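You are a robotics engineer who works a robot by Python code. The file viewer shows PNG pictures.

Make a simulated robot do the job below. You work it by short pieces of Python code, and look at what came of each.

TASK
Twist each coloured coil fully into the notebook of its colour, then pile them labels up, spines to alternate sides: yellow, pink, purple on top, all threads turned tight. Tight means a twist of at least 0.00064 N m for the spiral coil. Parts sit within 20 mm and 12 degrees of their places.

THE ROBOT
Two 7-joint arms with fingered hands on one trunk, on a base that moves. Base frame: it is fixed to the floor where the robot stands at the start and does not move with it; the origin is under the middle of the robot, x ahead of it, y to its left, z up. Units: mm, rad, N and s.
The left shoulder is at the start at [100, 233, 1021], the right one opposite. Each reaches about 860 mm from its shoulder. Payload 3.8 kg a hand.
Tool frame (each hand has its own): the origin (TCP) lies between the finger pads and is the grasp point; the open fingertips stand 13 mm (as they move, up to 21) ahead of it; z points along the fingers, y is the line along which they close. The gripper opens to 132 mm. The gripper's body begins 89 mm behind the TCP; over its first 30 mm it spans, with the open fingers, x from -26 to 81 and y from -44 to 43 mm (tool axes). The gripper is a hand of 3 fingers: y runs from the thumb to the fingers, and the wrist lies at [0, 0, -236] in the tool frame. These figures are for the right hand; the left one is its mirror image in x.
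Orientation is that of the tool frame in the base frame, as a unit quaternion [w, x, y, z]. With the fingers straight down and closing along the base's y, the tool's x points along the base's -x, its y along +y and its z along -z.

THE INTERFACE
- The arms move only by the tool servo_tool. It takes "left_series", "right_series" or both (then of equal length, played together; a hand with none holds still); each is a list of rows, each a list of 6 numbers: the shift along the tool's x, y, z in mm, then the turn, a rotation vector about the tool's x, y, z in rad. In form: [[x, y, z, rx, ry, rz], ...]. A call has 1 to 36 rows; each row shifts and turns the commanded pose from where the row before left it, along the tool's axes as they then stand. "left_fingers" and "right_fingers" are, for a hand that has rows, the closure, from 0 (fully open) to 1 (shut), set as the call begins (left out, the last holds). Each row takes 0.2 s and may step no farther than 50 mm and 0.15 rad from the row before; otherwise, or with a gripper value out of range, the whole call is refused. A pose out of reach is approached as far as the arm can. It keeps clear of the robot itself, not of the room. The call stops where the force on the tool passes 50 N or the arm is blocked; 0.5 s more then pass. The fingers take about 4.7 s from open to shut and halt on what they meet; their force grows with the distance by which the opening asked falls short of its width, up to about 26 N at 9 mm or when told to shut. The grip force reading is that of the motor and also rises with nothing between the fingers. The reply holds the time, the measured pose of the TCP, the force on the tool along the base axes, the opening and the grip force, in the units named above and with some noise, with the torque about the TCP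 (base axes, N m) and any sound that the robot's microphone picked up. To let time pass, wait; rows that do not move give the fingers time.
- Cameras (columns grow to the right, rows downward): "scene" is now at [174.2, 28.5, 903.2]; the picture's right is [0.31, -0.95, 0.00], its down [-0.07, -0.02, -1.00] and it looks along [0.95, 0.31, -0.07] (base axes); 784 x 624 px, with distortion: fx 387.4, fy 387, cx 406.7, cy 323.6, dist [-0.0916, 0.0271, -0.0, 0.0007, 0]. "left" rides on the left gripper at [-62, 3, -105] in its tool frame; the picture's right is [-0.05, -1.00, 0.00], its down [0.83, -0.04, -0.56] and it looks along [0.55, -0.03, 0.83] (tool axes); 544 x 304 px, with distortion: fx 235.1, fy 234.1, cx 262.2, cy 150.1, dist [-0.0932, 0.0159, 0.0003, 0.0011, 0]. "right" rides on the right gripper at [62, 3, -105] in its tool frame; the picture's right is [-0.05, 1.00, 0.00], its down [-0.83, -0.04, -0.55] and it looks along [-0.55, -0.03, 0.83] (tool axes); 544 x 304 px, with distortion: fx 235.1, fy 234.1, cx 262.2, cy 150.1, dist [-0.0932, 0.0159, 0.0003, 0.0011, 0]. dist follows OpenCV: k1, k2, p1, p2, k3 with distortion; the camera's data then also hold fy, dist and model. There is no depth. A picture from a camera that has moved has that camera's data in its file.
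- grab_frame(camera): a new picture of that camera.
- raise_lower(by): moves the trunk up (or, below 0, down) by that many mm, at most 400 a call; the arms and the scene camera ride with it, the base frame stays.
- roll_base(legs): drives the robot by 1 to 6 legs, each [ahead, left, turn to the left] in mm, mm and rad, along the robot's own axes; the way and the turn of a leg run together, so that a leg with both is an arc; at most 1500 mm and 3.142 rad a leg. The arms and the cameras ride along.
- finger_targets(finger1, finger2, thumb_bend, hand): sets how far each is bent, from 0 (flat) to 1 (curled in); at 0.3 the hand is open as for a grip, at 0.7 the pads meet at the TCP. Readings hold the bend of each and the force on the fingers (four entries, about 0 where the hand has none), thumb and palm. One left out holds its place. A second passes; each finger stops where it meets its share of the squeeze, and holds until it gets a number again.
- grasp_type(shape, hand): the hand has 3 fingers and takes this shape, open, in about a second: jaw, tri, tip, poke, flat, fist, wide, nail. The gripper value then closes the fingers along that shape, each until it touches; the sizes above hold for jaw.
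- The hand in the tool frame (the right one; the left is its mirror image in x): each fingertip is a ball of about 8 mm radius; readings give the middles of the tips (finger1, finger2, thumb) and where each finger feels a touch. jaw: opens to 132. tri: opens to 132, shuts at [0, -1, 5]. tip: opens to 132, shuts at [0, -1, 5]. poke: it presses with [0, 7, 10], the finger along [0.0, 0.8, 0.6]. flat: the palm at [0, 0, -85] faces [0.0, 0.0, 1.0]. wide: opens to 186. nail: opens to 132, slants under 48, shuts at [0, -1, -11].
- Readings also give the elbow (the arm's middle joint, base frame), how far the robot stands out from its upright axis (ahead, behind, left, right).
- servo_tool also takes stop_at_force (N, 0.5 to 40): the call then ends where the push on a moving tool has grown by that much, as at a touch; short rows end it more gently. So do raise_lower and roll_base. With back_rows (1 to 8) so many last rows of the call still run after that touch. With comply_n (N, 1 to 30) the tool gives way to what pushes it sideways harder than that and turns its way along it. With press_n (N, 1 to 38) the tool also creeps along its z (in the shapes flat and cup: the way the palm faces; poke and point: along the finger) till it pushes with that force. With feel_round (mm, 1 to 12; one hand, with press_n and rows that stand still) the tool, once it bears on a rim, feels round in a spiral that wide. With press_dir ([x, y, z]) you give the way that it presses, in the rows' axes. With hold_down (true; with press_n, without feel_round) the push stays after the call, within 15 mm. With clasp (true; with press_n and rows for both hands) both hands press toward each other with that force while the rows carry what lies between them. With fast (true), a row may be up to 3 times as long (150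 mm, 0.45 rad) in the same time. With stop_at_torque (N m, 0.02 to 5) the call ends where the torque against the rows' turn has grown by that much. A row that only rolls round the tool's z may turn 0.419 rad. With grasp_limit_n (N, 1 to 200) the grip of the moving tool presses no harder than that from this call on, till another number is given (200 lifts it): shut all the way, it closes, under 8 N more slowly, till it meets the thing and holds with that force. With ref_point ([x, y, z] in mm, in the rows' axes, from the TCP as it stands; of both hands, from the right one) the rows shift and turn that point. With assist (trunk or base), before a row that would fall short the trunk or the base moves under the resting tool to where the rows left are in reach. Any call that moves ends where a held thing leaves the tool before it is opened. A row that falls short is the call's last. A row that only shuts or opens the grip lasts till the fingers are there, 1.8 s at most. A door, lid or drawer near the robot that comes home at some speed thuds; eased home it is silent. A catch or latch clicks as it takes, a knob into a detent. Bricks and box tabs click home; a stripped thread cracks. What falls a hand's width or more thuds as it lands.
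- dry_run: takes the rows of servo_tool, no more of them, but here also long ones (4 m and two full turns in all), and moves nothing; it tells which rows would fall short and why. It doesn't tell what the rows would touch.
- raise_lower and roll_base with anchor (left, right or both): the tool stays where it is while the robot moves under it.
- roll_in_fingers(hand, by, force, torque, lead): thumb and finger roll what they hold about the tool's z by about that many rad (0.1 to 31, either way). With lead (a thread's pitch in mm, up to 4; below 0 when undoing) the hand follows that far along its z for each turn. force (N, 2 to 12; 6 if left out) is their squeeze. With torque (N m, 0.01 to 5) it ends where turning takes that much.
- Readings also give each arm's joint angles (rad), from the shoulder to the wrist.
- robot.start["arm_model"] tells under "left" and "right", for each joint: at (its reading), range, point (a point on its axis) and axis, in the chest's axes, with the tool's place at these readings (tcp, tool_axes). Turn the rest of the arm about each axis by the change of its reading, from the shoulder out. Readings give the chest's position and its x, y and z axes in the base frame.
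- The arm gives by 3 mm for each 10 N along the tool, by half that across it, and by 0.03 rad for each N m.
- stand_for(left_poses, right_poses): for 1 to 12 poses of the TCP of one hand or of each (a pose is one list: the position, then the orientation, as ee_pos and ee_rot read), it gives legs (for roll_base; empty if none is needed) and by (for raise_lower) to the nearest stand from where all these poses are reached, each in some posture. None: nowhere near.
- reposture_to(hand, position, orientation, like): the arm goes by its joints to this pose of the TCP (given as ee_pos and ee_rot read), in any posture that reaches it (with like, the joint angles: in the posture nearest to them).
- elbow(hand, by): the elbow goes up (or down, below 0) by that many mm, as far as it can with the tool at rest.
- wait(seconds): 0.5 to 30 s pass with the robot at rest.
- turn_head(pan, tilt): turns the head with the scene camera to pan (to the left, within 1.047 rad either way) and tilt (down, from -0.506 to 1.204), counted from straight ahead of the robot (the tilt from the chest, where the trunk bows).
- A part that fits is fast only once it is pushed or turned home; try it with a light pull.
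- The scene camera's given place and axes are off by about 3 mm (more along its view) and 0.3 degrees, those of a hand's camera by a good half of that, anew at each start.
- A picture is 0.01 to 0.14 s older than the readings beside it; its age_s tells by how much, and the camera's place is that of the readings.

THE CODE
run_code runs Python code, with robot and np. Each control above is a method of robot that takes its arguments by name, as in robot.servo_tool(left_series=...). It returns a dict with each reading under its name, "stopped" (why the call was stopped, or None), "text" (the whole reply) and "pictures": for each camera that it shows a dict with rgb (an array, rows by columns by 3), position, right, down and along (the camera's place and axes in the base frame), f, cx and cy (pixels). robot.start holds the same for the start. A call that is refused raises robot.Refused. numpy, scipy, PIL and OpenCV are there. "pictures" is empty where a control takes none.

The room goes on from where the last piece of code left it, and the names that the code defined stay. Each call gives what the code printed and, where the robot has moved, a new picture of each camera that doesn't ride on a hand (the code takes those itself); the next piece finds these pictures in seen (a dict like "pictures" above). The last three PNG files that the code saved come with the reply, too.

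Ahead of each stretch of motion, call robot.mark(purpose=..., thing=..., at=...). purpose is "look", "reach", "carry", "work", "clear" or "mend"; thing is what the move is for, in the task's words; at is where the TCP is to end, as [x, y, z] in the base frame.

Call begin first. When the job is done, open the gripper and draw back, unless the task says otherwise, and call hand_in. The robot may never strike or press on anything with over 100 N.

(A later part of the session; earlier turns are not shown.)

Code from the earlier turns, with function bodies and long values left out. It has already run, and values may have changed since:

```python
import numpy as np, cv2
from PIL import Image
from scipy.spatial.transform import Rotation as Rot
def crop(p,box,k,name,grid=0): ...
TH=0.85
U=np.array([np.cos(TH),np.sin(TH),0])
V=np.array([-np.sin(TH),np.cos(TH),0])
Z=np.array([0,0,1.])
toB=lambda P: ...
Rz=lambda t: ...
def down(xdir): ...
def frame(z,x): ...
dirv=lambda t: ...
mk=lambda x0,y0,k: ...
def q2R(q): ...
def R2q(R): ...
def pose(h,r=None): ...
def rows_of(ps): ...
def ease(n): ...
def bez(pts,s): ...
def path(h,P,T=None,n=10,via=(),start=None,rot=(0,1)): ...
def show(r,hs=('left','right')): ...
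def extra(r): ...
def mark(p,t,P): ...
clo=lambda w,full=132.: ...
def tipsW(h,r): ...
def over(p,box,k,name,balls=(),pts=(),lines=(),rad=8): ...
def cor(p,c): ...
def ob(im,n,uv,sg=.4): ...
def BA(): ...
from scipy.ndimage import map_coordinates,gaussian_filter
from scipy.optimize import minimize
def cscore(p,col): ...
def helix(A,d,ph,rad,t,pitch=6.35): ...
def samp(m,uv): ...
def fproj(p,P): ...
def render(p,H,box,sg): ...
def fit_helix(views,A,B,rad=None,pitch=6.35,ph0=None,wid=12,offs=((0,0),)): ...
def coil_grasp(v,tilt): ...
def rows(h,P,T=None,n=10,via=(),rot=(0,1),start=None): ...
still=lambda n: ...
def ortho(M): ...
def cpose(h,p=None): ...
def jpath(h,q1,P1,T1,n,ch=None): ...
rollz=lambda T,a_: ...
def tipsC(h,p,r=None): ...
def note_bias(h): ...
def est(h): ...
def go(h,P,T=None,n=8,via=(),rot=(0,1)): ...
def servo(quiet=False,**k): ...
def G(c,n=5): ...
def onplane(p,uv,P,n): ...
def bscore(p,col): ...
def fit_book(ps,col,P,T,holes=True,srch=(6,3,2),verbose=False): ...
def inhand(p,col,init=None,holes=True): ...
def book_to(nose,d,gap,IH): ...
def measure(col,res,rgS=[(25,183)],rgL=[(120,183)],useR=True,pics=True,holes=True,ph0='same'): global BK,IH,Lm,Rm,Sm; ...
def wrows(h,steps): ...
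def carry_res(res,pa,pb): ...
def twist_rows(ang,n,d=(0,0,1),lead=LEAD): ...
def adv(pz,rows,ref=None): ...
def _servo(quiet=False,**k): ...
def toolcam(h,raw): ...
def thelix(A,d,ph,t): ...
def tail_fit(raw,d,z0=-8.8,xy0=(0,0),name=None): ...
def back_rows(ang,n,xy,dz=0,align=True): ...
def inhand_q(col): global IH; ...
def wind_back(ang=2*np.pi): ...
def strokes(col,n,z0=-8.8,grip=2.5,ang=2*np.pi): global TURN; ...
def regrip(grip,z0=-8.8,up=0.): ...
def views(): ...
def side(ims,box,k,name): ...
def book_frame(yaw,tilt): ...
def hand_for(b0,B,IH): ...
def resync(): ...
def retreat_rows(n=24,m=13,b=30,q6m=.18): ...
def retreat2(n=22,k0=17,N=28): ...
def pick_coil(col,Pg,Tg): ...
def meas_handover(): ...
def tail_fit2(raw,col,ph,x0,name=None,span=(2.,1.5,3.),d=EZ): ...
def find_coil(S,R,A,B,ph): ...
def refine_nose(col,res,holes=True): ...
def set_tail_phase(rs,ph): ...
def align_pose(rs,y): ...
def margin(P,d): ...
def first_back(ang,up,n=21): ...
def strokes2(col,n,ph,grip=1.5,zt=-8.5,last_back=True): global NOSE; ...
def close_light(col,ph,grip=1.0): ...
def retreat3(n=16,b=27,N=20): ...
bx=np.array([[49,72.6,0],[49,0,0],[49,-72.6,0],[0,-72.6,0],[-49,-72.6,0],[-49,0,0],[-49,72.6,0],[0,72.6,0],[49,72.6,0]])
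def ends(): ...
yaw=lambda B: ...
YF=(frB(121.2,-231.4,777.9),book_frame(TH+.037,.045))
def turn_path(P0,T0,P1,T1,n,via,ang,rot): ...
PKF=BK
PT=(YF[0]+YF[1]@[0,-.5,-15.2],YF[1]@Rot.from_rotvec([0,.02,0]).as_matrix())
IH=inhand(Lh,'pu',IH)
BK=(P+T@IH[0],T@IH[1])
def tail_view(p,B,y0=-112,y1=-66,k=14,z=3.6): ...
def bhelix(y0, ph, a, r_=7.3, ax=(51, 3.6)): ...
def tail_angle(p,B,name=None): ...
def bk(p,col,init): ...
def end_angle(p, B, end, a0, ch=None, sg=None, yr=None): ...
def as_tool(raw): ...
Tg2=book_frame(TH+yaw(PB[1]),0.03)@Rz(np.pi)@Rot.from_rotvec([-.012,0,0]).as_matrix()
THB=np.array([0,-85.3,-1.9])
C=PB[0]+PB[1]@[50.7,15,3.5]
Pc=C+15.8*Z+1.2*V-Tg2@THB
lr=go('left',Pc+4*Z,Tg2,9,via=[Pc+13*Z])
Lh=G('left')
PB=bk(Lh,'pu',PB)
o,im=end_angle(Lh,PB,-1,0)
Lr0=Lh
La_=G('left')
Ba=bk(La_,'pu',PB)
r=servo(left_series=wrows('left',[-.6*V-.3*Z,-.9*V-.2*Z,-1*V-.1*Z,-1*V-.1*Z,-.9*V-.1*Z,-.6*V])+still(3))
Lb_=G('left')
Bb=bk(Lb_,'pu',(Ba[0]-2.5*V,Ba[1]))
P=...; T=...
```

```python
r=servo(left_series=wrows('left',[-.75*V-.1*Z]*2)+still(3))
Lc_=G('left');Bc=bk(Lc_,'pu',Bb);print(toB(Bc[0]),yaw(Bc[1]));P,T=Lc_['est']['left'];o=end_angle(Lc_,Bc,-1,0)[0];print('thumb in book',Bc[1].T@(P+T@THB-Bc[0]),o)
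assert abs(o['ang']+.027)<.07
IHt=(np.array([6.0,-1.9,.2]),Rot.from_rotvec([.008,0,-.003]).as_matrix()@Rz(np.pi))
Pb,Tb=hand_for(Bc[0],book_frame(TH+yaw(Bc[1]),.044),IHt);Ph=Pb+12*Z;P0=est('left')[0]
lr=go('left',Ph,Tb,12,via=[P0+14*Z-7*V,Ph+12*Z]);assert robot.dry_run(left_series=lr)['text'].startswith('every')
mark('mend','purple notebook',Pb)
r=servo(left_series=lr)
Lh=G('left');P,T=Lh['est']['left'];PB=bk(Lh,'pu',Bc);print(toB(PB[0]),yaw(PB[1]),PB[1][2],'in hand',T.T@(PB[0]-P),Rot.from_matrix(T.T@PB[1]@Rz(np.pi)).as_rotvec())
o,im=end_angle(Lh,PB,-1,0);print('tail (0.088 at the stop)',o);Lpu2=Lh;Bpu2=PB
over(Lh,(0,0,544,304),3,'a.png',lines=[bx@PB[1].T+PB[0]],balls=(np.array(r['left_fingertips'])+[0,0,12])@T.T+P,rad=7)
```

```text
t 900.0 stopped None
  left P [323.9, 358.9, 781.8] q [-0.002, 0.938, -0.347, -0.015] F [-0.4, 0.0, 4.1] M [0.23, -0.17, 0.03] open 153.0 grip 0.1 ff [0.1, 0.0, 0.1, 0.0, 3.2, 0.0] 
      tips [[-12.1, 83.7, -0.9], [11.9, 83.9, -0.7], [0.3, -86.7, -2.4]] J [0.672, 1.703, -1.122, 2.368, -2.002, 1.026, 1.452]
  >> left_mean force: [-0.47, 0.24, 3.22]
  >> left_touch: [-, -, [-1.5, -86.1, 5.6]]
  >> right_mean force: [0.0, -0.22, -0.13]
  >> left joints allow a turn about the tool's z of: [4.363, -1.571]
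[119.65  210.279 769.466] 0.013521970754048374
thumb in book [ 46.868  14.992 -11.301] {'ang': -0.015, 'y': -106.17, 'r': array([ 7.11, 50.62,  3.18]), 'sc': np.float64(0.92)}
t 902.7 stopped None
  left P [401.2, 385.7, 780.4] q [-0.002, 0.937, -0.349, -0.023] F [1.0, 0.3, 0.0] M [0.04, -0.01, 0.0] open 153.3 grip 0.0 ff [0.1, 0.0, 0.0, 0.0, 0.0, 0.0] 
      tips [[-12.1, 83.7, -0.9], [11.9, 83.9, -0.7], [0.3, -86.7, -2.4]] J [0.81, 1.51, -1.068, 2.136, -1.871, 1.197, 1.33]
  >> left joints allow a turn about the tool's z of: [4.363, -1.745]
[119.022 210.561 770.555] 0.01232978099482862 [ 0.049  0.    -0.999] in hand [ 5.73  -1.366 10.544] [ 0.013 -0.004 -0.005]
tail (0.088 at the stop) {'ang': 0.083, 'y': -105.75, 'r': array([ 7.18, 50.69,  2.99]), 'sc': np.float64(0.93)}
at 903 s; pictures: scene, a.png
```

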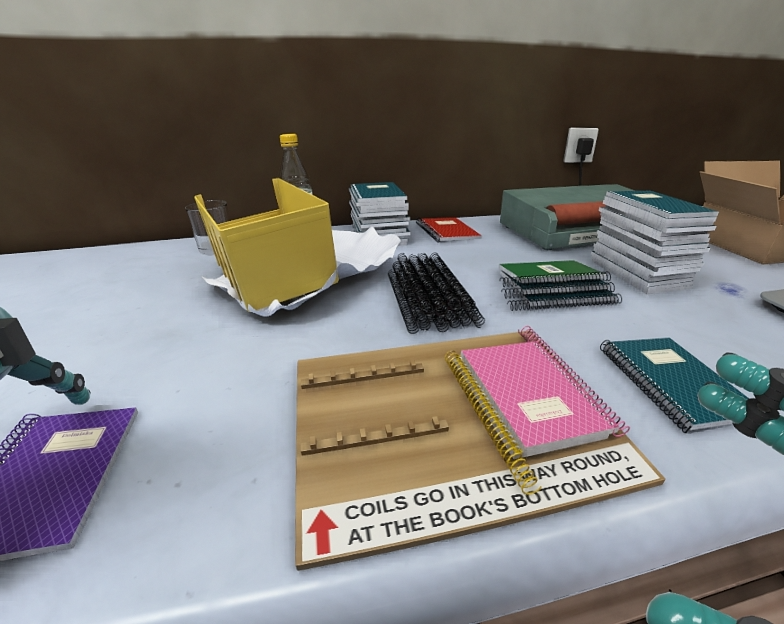

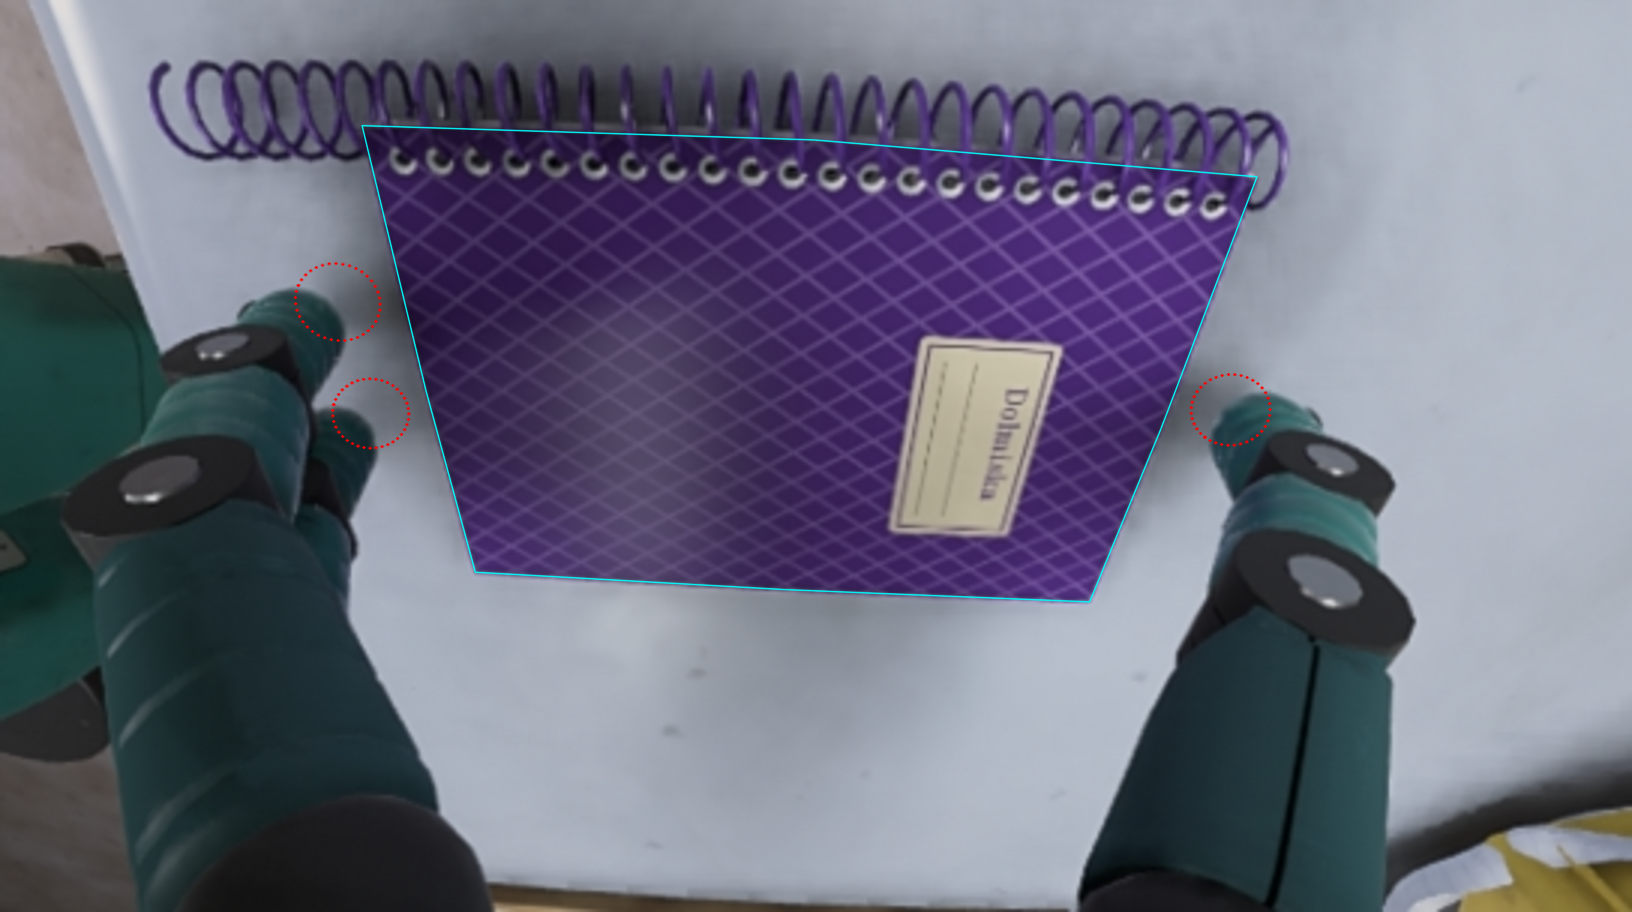

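```python
IHt=(np.array([5.7,-1.9,.2]),Rot.from_rotvec([.007,0,-.003]).as_matrix()@Rz(np.pi))
P1,T1=hand_for(*PB,IHt)
r=servo(True,left_series=go('left',P1,T1,5));print(r['left_finger forces'],r['left_wrist_force'],r['left_fingertips'])
assert max(r['left_finger forces'])<1.5
def rep(init):
    global IH,Lh,BK
    Lh=G('left');P,T=Lh['est']['left'];BK=bk(Lh,'pu',init or (P+T@IH[0],T@IH[1]));IH=(T.T@(BK[0]-P),T.T@BK[1])
    print('in hand',IH[0],Rot.from_matrix(IH[1]@Rz(np.pi)).as_rotvec(),'top at fingers, thumb',ends(),'tail',end_angle(Lh,BK,-1,0)[0])
rep(PB)
assert -1.2<ends()[0]<1.3 and -1.8<ends()[1]<.7
r=servo(left_series=still(5),left_fingers=clo(130,186),grasp_limit_n=12)
rep(None)
crop(Lh,(0,0,544,304),3,'a.png')
```

```text
[0.0, 0.0, 0.1, 0.1, 0.0, 0.1] [-0.2, 0.3, 0.3] [[-12.1, 83.7, -0.9], [11.9, 83.9, -0.7], [0.3, -86.7, -2.4]]
in hand [ 5.961 -1.586 -1.027] [ 0.004  0.    -0.004] top at fingers, thumb (np.float64(-0.7), np.float64(-1.35)) tail {'ang': 0.076, 'y': -105.57, 'r': array([ 7.19, 50.69,  2.96]), 'sc': np.float64(0.91)}
t 905.8 stopped None
  left P [399.8, 384.6, 769.8] q [-0.007, 0.937, -0.348, -0.024] F [-0.2, -0.8, 1.8] M [-0.01, -0.05, 0.0] open 142.1 grip 11.8 ff [5.6, 5.6, 0.0, 0.0, 11.2, 0.0] 
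      tips [[-12.1, 79.0, 1.6], [11.9, 78.9, 3.5], [-0.2, -78.8, 0.9]] J [0.796, 1.491, -1.079, 2.126, -1.911, 1.19, 1.344]
  >> left_mean force: [-0.37, 0.17, 1.29]
  >> left_touch: [[-11.6, 72.6, 1.3], [11.8, 73.5, 0.1], [0.0, -73.5, -0.2]]
  >> right_mean force: [0.03, 0.24, 0.05]
  >> left joints allow a turn about the tool's z of: [4.363, -1.745]
in hand [ 6.135 -0.251 -0.169] [ 0.005  0.003 -0.006] top at fingers, thumb (np.float64(0.21), np.float64(-0.55)) tail {'ang': 0.066, 'y': -105.74, 'r': array([ 7.19, 50.71,  2.86]), 'sc': np.float64(0.91)}
at 906 s; pictures: scene, a.png
```

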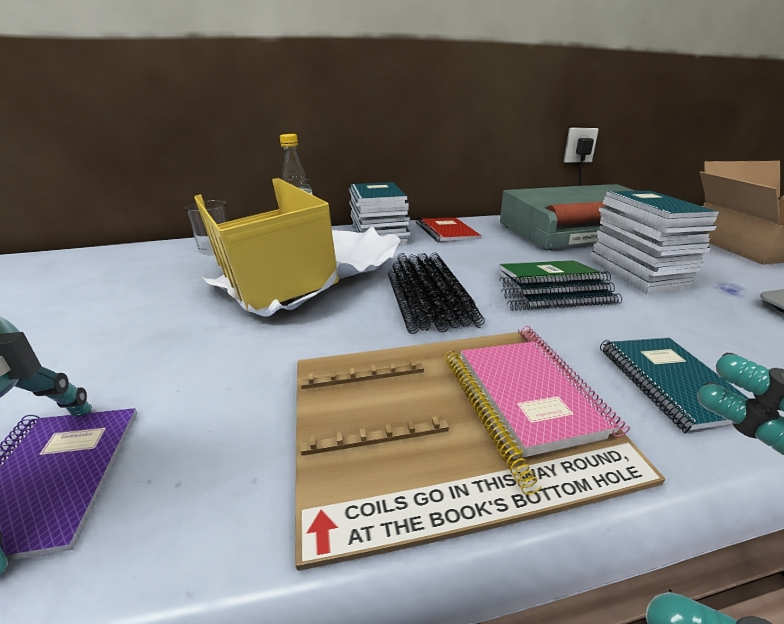

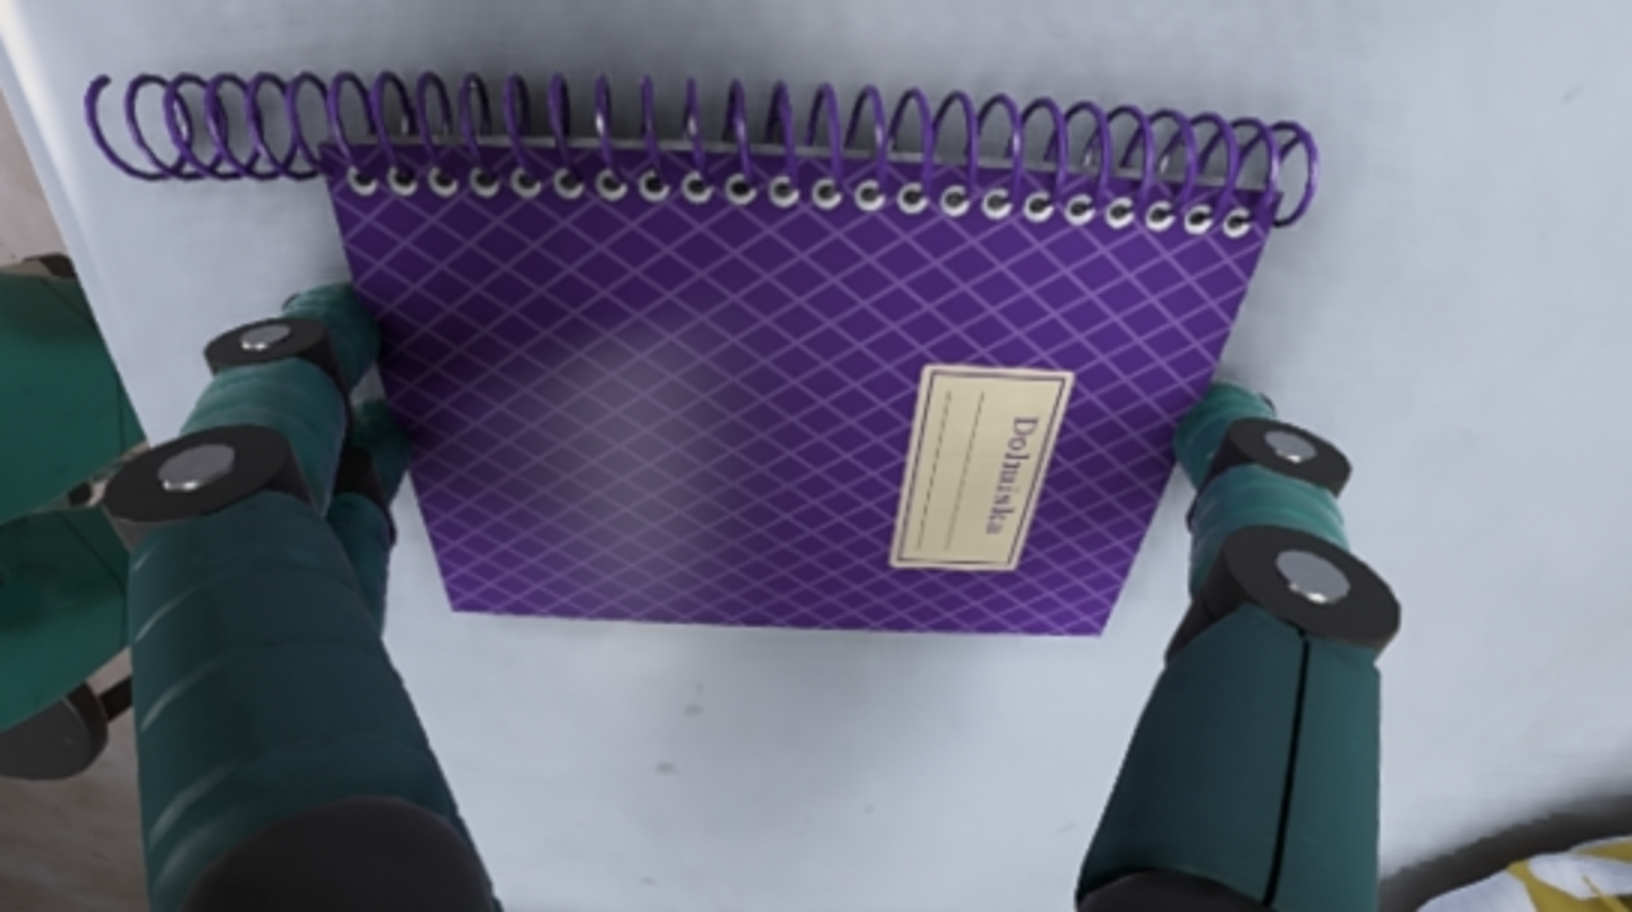

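```python
P1,T1=hand_for(PT[0]+12*Z,PT[1],IH);mark('carry','purple notebook',P1-12*Z)
r=servo(left_series=wrows('left',[.7*Z-.1*V,1.2*Z-.1*V,2*Z-.1*V,2.2*Z])+still(2))
rep(None)
assert not r['stopped'] and ends()[0]<1.6 and ends()[1]<1.0
P1,T1=hand_for(PT[0]+12*Z,PT[1],IH);P0,T0=est('left')
via=[P0+[0,0,40],P0+[0,0,50],P1+[0,0,25],P1+[0,0,22]]
print(np.array([toB(p) for p,_ in path('left',P1,T1,30,via,est('left'))]).round(0).T[1:])
lr=go('left',P1,T1,30,via=via,rot=(.15,.85))
t=robot.dry_run(left_series=lr)['text'];assert t.startswith('every')
r=servo(left_series=lr)
rep(None);S=G('scene')
print('purple in yellow frame',YF[1].T@(BK[0]-YF[0]),Rot.from_matrix(PT[1].T@BK[1]).as_rotvec())
over(Lh,(0,0,544,304),3,'a.png',lines=[bx@B[1].T+B[0] for B in(BK,PKF)])
over(S,(430,310,660,500),6,'b.png',lines=[bx@B[1].T+B[0] for B in(BK,PKF)])
```

```text
t 907.1 stopped None
  left P [398.2, 384.4, 775.8] q [-0.007, 0.937, -0.348, -0.024] F [-0.6, 0.6, -0.9] M [-0.01, -0.02, 0.0] open 142.6 grip 11.4 ff [6.0, 5.0, 0.0, 0.0, 11.2, 0.1] 
      tips [[-12.1, 79.0, 1.6], [11.5, 79.1, 1.4], [-0.2, -78.8, 0.9]] J [0.801, 1.503, -1.072, 2.138, -1.901, 1.197, 1.346]
  >> left_mean force: [0.09, -0.01, -0.44]
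  >> left_touch: [[-11.6, 72.8, 1.8], [10.8, 71.4, 0.4], [0.5, -72.3, 0.2]]
  >> right_mean force: [0.55, -0.1, 0.28]
  >> left joints allow a turn about the tool's z of: [4.363, -1.745]
in hand [ 6.132 -0.182  0.014] [ 0.002  0.011 -0.007] top at fingers, thumb (np.float64(0.15), np.float64(-0.12)) tail {'ang': 0.038, 'y': -105.53, 'r': array([ 7.15, 50.73,  2.81]), 'sc': np.float64(0.91)}
[[ 216.  216.  216.  216.  215.  214.  209.  202.  190.  173.  151.  126.   96.   64.   30.   -5.  -40.  -74. -106. -136. -161. -183. -200. -212. -219. -223.
  -225. -226. -226. -226. -226.]
 [ 777.  777.  780.  783.  787.  792.  797.  802.  807.  811.  814.  817.  820.  822.  823.  824.  825.  825.  825.  825.  824.  823.  821.  819.  816.  814.
   811.  809.  807.  806.  806.]]
t 913.3 stopped None
  left P [735.6, 98.1, 806.0] q [-0.01, 0.94, -0.339, -0.032] F [1.1, 0.2, -0.8] M [0.0, 0.01, 0.0] open 140.2 grip 11.9 ff [6.0, 4.5, 0.0, 0.0, 10.3, 0.1] 
      tips [[-11.8, 79.1, 2.9], [11.5, 79.1, 1.4], [0.2, -79.3, 1.6]] J [1.484, 0.211, -1.175, 0.984, -1.908, 1.555, 1.497]
  >> left_touch: [[-11.0, 73.1, 1.1], [10.7, 71.7, 1.2], [-0.1, -71.7, 1.3]]
  >> left joints allow a turn about the tool's z of: [4.538, -1.571]
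in hand [ 5.985 -0.181  0.714] [-0.002  0.011 -0.007] top at fingers, thumb (np.float64(0.6), np.float64(0.83)) tail {'ang': 0.023, 'y': -106.13, 'r': array([ 7.17, 50.62,  3.38]), 'sc': np.float64(0.89)}
purple in yellow frame [  0.75   -1.043 -26.011] [ 0.004 -0.008  0.002]
at 913 s; pictures: scene, a.png, b.png
```

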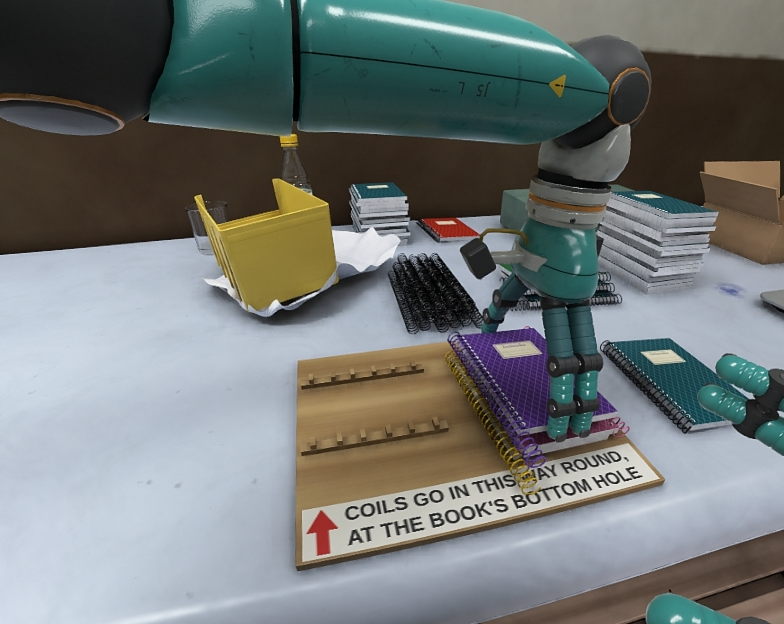

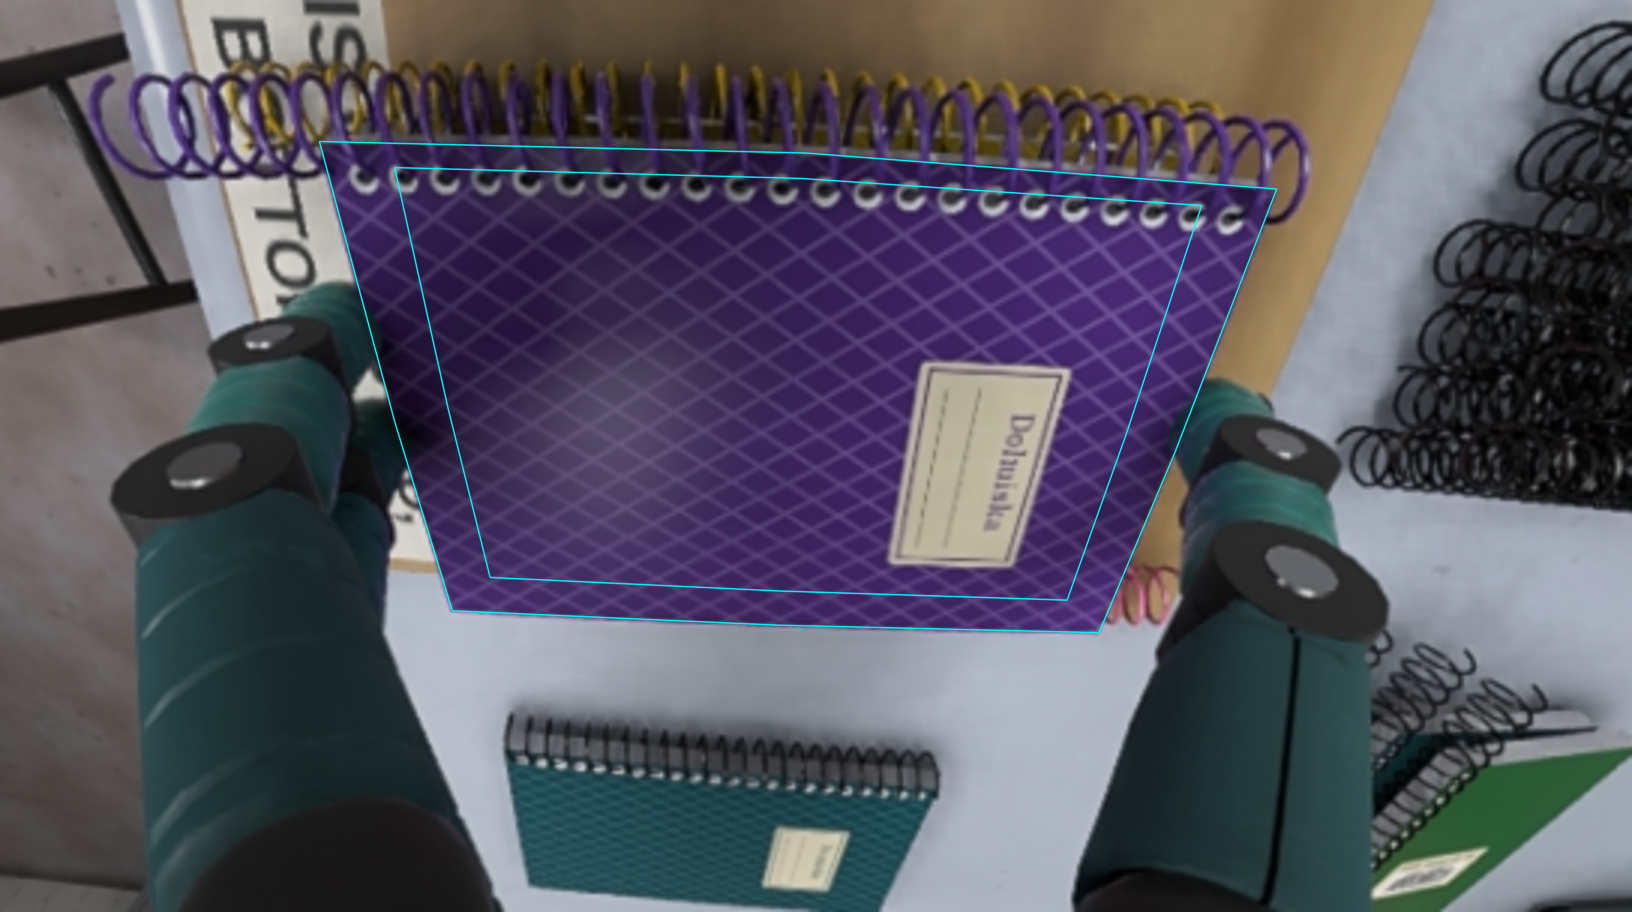

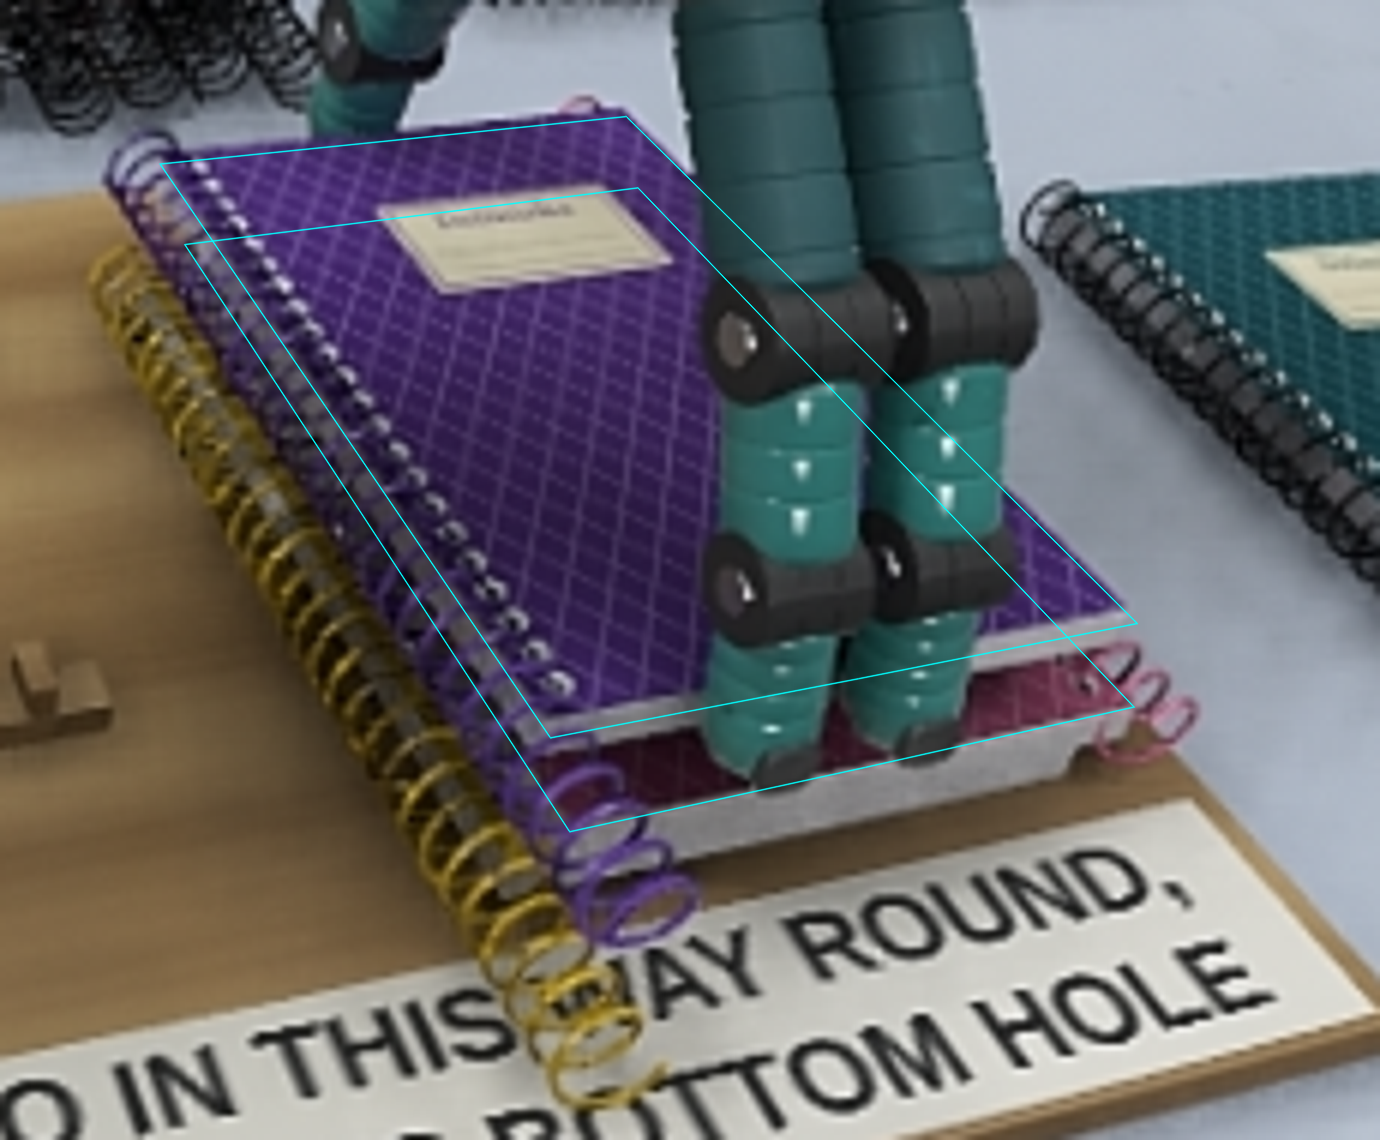

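```python
a=np.arange(0,181.5,.12)
hy=bhelix(-105.6,3.0,a,7.2,(50.8,3.5))@YF[1].T+YF[0];hp=bhelix(-105.9,0.05,a,7.2,(50.7,3.3))@BK[1].T+BK[0]
over(Lh,(150,10,330,70),9,'a.png',lines=[hy]);crop(Lh,(150,10,330,70),9,'b.png')
for i in range(3):
    p=G('left',6);print(end_angle(p,bk(p,'pu',BK),-1,0)[0])
over(S,(480,420,570,505),10,'c.png',lines=[hy,hp])
```

```text
{'ang': 0.051, 'y': -105.87, 'r': array([ 7.16, 50.66,  3.12]), 'sc': np.float64(0.89)}
{'ang': 0.051, 'y': -105.87, 'r': array([ 7.16, 50.64,  3.13]), 'sc': np.float64(0.89)}
{'ang': 0.023, 'y': -105.89, 'r': array([ 7.15, 50.65,  3.12]), 'sc': np.float64(0.89)}
at 913 s; pictures: a.png, b.png, c.png
```

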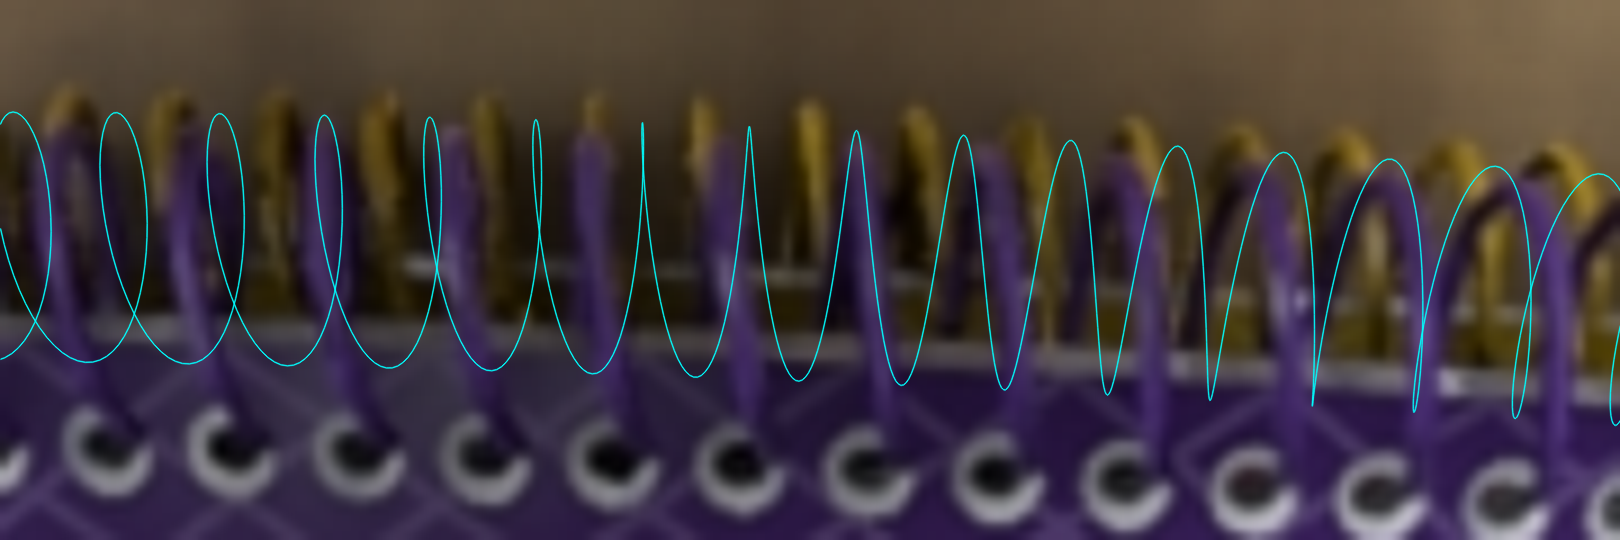

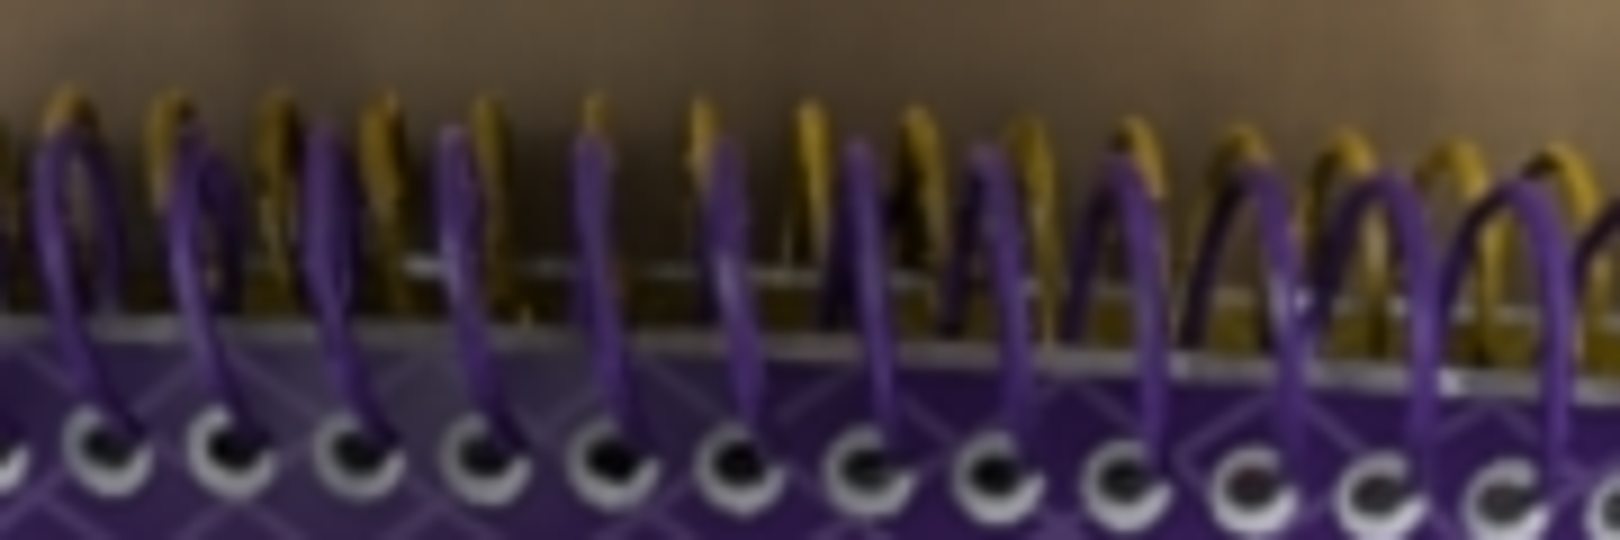

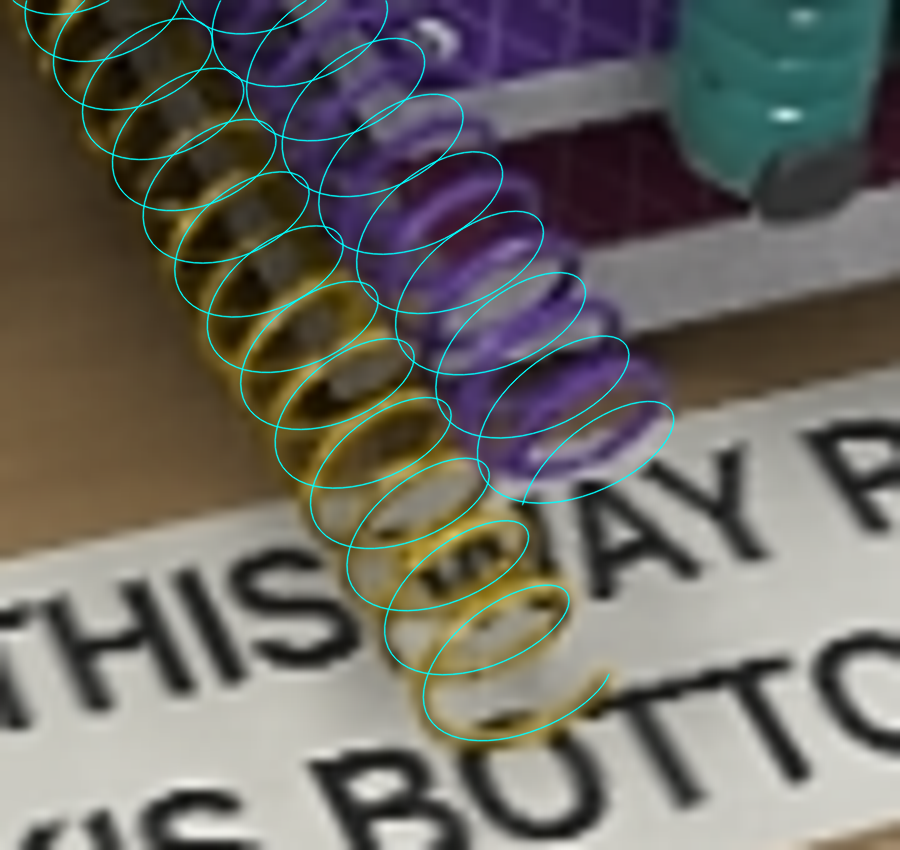

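```python
P0,T0=est('left')
r=servo(left_series=go('left',P0+2.2*V-2.5*U-8*Z,T0,4,via=[P0+2.2*V-2.5*U-3*Z]),stop_at_force=2)
rep(None);S=G('scene')
def yellow_shift(p):
    box=(125,10,400,60);A=p['rgb'][box[1]:box[3],box[0]:box[2]].astype(float);Y=(A[...,0]+A[...,1])/2-1.6*A[...,2];Y=Y-gaussian_filter(Y,3)
    pm=render(p,bhelix(-105.9,0.05,np.arange(0,181.5,.04),7.2,(50.7,3.3))@BK[1].T+BK[0],box,1.)<.25
    H=bhelix(-105.6,3.0,np.arange(0,181.5,.05),7.2,(50.8,3.5));keep=np.ones(len(H),bool)
    e=fproj(p,np.array([[49,y,7.2] for y in np.linspace(-73,73,30)])@BK[1].T+BK[0])[0];yy,xx=np.mgrid[box[1]:box[3],box[0]:box[2]];pm&=yy<np.interp(xx,e[:,0],e[:,1])-9
    def f(x):
        J=render(p,(H+[x[0],x[1],0])@YF[1].T+YF[0],box,.8);J=(J-gaussian_filter(J,3))[pm];return -np.corrcoef(J,Y[pm])[0,1]
    x0=min([(i,j) for i in(-1,0,1,2) for j in np.arange(-4.5,1.6,.5)],key=f);o=minimize(f,x0,method='Nelder-Mead',options=dict(initial_simplex=np.vstack([x0,np.array(x0)+np.eye(2)*.4])));return o.x,-o.fun
sh,sc=yellow_shift(Lh);print(sh,sc,'purple in true yellow frame',YF[1].T@(BK[0]-YF[0])-[*sh,0],Rot.from_matrix(YF[1].T@BK[1]).as_rotvec())
over(Lh,(150,10,330,70),9,'a.png',lines=[hy+YF[1]@[*sh,0]])
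crop(S,(430,310,660,505),6,'b.png')
```

```text
t 914.6 stopped None
  left P [731.4, 97.4, 797.6] q [-0.01, 0.94, -0.339, -0.032] F [0.1, -0.2, -0.2] M [-0.01, 0.0, -0.02] open 140.2 grip 12.3 ff [5.9, 4.5, 0.1, 0.1, 10.4, 0.1] 
      tips [[-11.8, 79.1, 2.9], [11.5, 79.1, 1.4], [0.2, -79.3, 1.6]] J [1.468, 0.213, -1.183, 0.997, -1.915, 1.545, 1.506]
  >> left_touch: [[-12.4, 72.7, 1.5], [11.2, 71.8, 1.4], [-0.5, -71.9, 1.0]]
  >> left joints allow a turn about the tool's z of: [4.538, -1.571]
in hand [ 6.061 -0.099  0.623] [-0.     0.013 -0.007] top at fingers, thumb (np.float64(0.6), np.float64(0.65)) tail {'ang': 0.063, 'y': -105.51, 'r': array([ 7.14, 50.76,  2.6 ]), 'sc': np.float64(0.89)}
[ 0.118 -1.872] 0.4291532709019528 purple in true yellow frame [  2.705  -1.052 -17.965] [0.004 0.01  0.001]
at 915 s; pictures: scene, a.png, b.png
```

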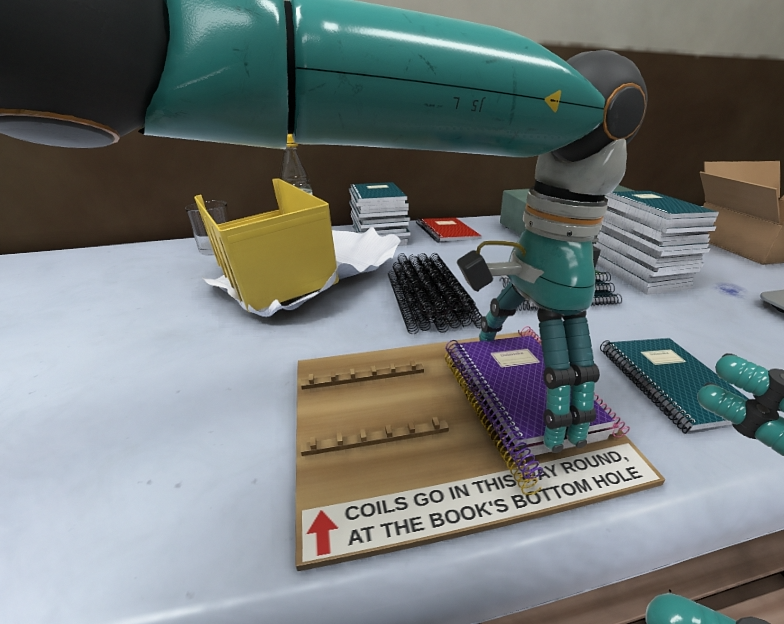

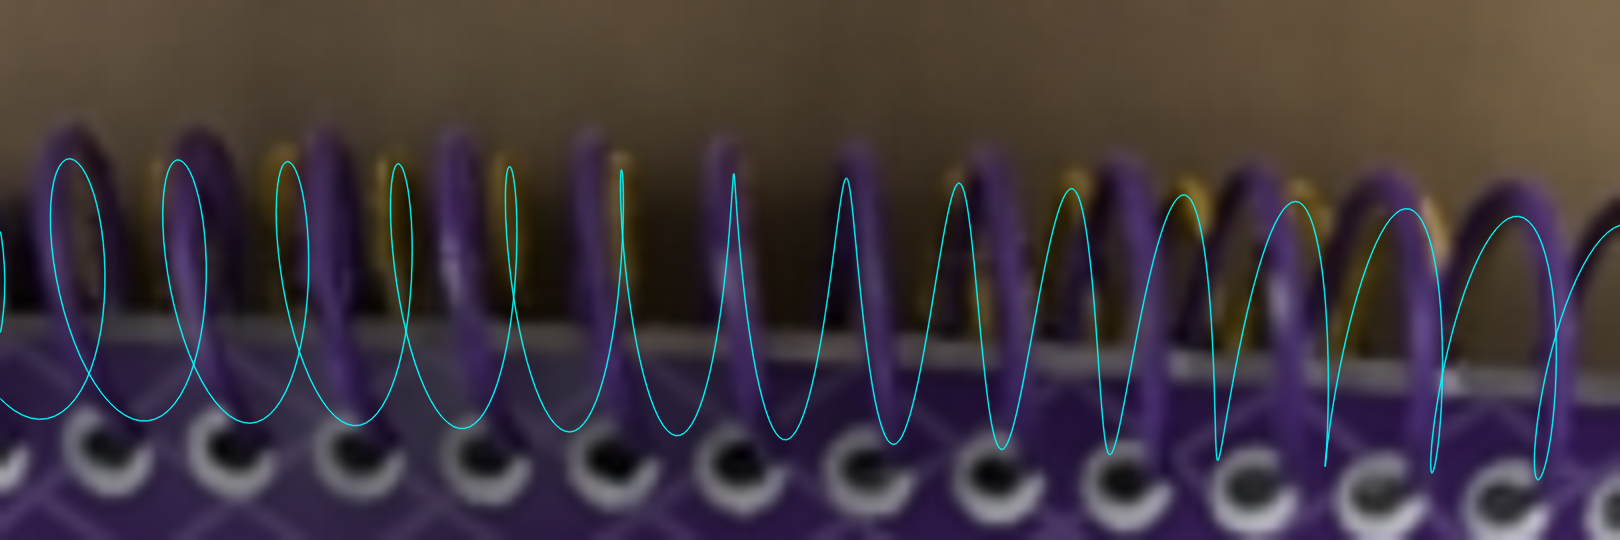

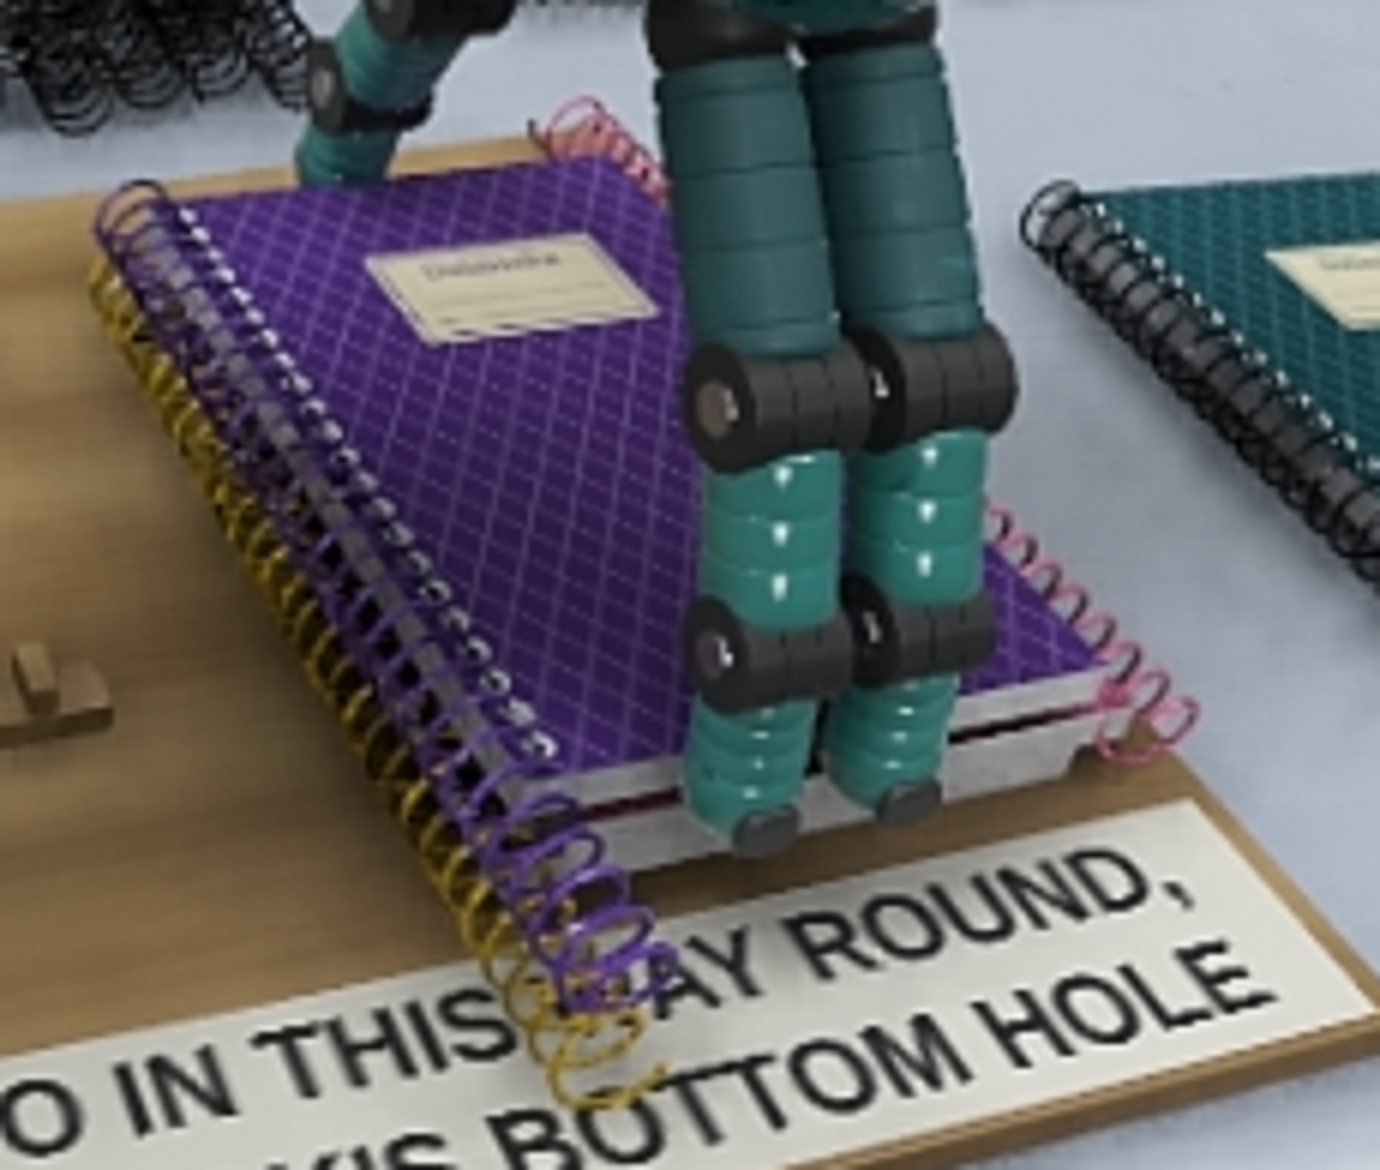

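```python
r=servo(left_series=wrows('left',[-.6*Z-.2*V]*9),stop_at_force=2)
rep(None);sh,sc=yellow_shift(Lh);e=YF[1].T@(BK[0]-YF[0])-[*sh,0];print(sh,sc,'purple in true yellow frame',e,Rot.from_matrix(YF[1].T@BK[1]).as_rotvec())
assert r['stopped']
r=servo(left_series=wrows('left',[-.45*V-.08*Z]*3)+still(3))
rep(None);sh,sc=yellow_shift(Lh);e=YF[1].T@(BK[0]-YF[0])-[*sh,0];print(sh,sc,'purple in true yellow frame',e,Rot.from_matrix(YF[1].T@BK[1]).as_rotvec())
S=G('scene');print(end_angle(S,YF,-1,3.0)[0])
over(Lh,(150,10,330,70),9,'a.png',lines=[hy+YF[1]@[*sh,0]])
crop(S,(430,310,660,505),6,'b.png')
```

```text
t 916.8 stopped stopped in row 9 (left hand): the force on the tool changed by as much as was asked; the commanded pose now lies on the row's line, as far along as the tool got
  left P [731.7, 94.6, 794.6] q [-0.01, 0.94, -0.339, -0.032] F [-0.1, 0.7, 1.6] M [0.05, -0.04, 0.02] open 140.1 grip 12.0 ff [5.9, 4.5, 0.0, 0.0, 10.7, 0.1] 
      tips [[-11.8, 79.1, 2.9], [11.5, 79.1, 1.4], [0.2, -79.3, 1.6]] J [1.468, 0.204, -1.187, 0.983, -1.918, 1.538, 1.503]
  >> left_touch: [[-12.3, 73.6, 0.9], [10.7, 72.1, 0.7], [0.6, -72.2, 0.8]]
  >> left joints allow a turn about the tool's z of: [4.538, -1.571]
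  >> stopped in row 9 (left hand): the force on the tool changed by as much as was asked; the commanded pose now lies on the row's line, as far along as the tool got
in hand [ 6.18  -0.168  0.159] [ 0.003  0.01  -0.006] top at fingers, thumb (np.float64(0.4), np.float64(-0.08)) tail {'ang': 0.094, 'y': -105.96, 'r': array([ 7.19, 50.74,  2.89]), 'sc': np.float64(0.89)}
[ 0.131 -0.139] 0.36777572762224825 purple in true yellow frame [  0.92   -1.539 -15.577] [-0.002  0.012  0.003]
t 918.1 stopped None
  left P [733.5, 95.6, 795.2] q [-0.009, 0.94, -0.339, -0.035] F [-0.4, -0.6, 0.6] M [0.05, -0.04, 0.01] open 140.1 grip 12.3 ff [5.8, 4.4, 0.0, 0.1, 10.6, 0.0] 
      tips [[-11.8, 79.1, 2.9], [12.3, 79.1, 3.4], [0.2, -79.3, 1.6]] J [1.471, 0.199, -1.183, 0.965, -1.911, 1.539, 1.492]
  >> left_mean force: [0.07, 0.4, -0.03]
  >> left_touch: [[-12.0, 73.5, 1.6], [11.1, 72.6, 1.1], [-0.2, -72.8, 0.8]]
  >> right_mean force: [0.13, 0.15, 0.04]
  >> left joints allow a turn about the tool's z of: [4.538, -1.571]
in hand [ 6.085 -0.195  0.545] [ 0.005  0.002 -0.008] top at fingers, thumb (np.float64(0.87), np.float64(0.22)) tail {'ang': 0.069, 'y': -105.72, 'r': array([ 7.15, 50.69,  2.78]), 'sc': np.float64(0.87)}
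[-0.224 -0.686] 0.4587440703845405 purple in true yellow frame [  0.03   -0.893 -15.647] [0.001 0.025 0.001]
{'ang': 3.016, 'y': -105.61, 'r': array([ 7.35, 50.89,  3.3 ]), 'sc': np.float64(0.82)}
at 918 s; pictures: scene, a.png, b.png
```

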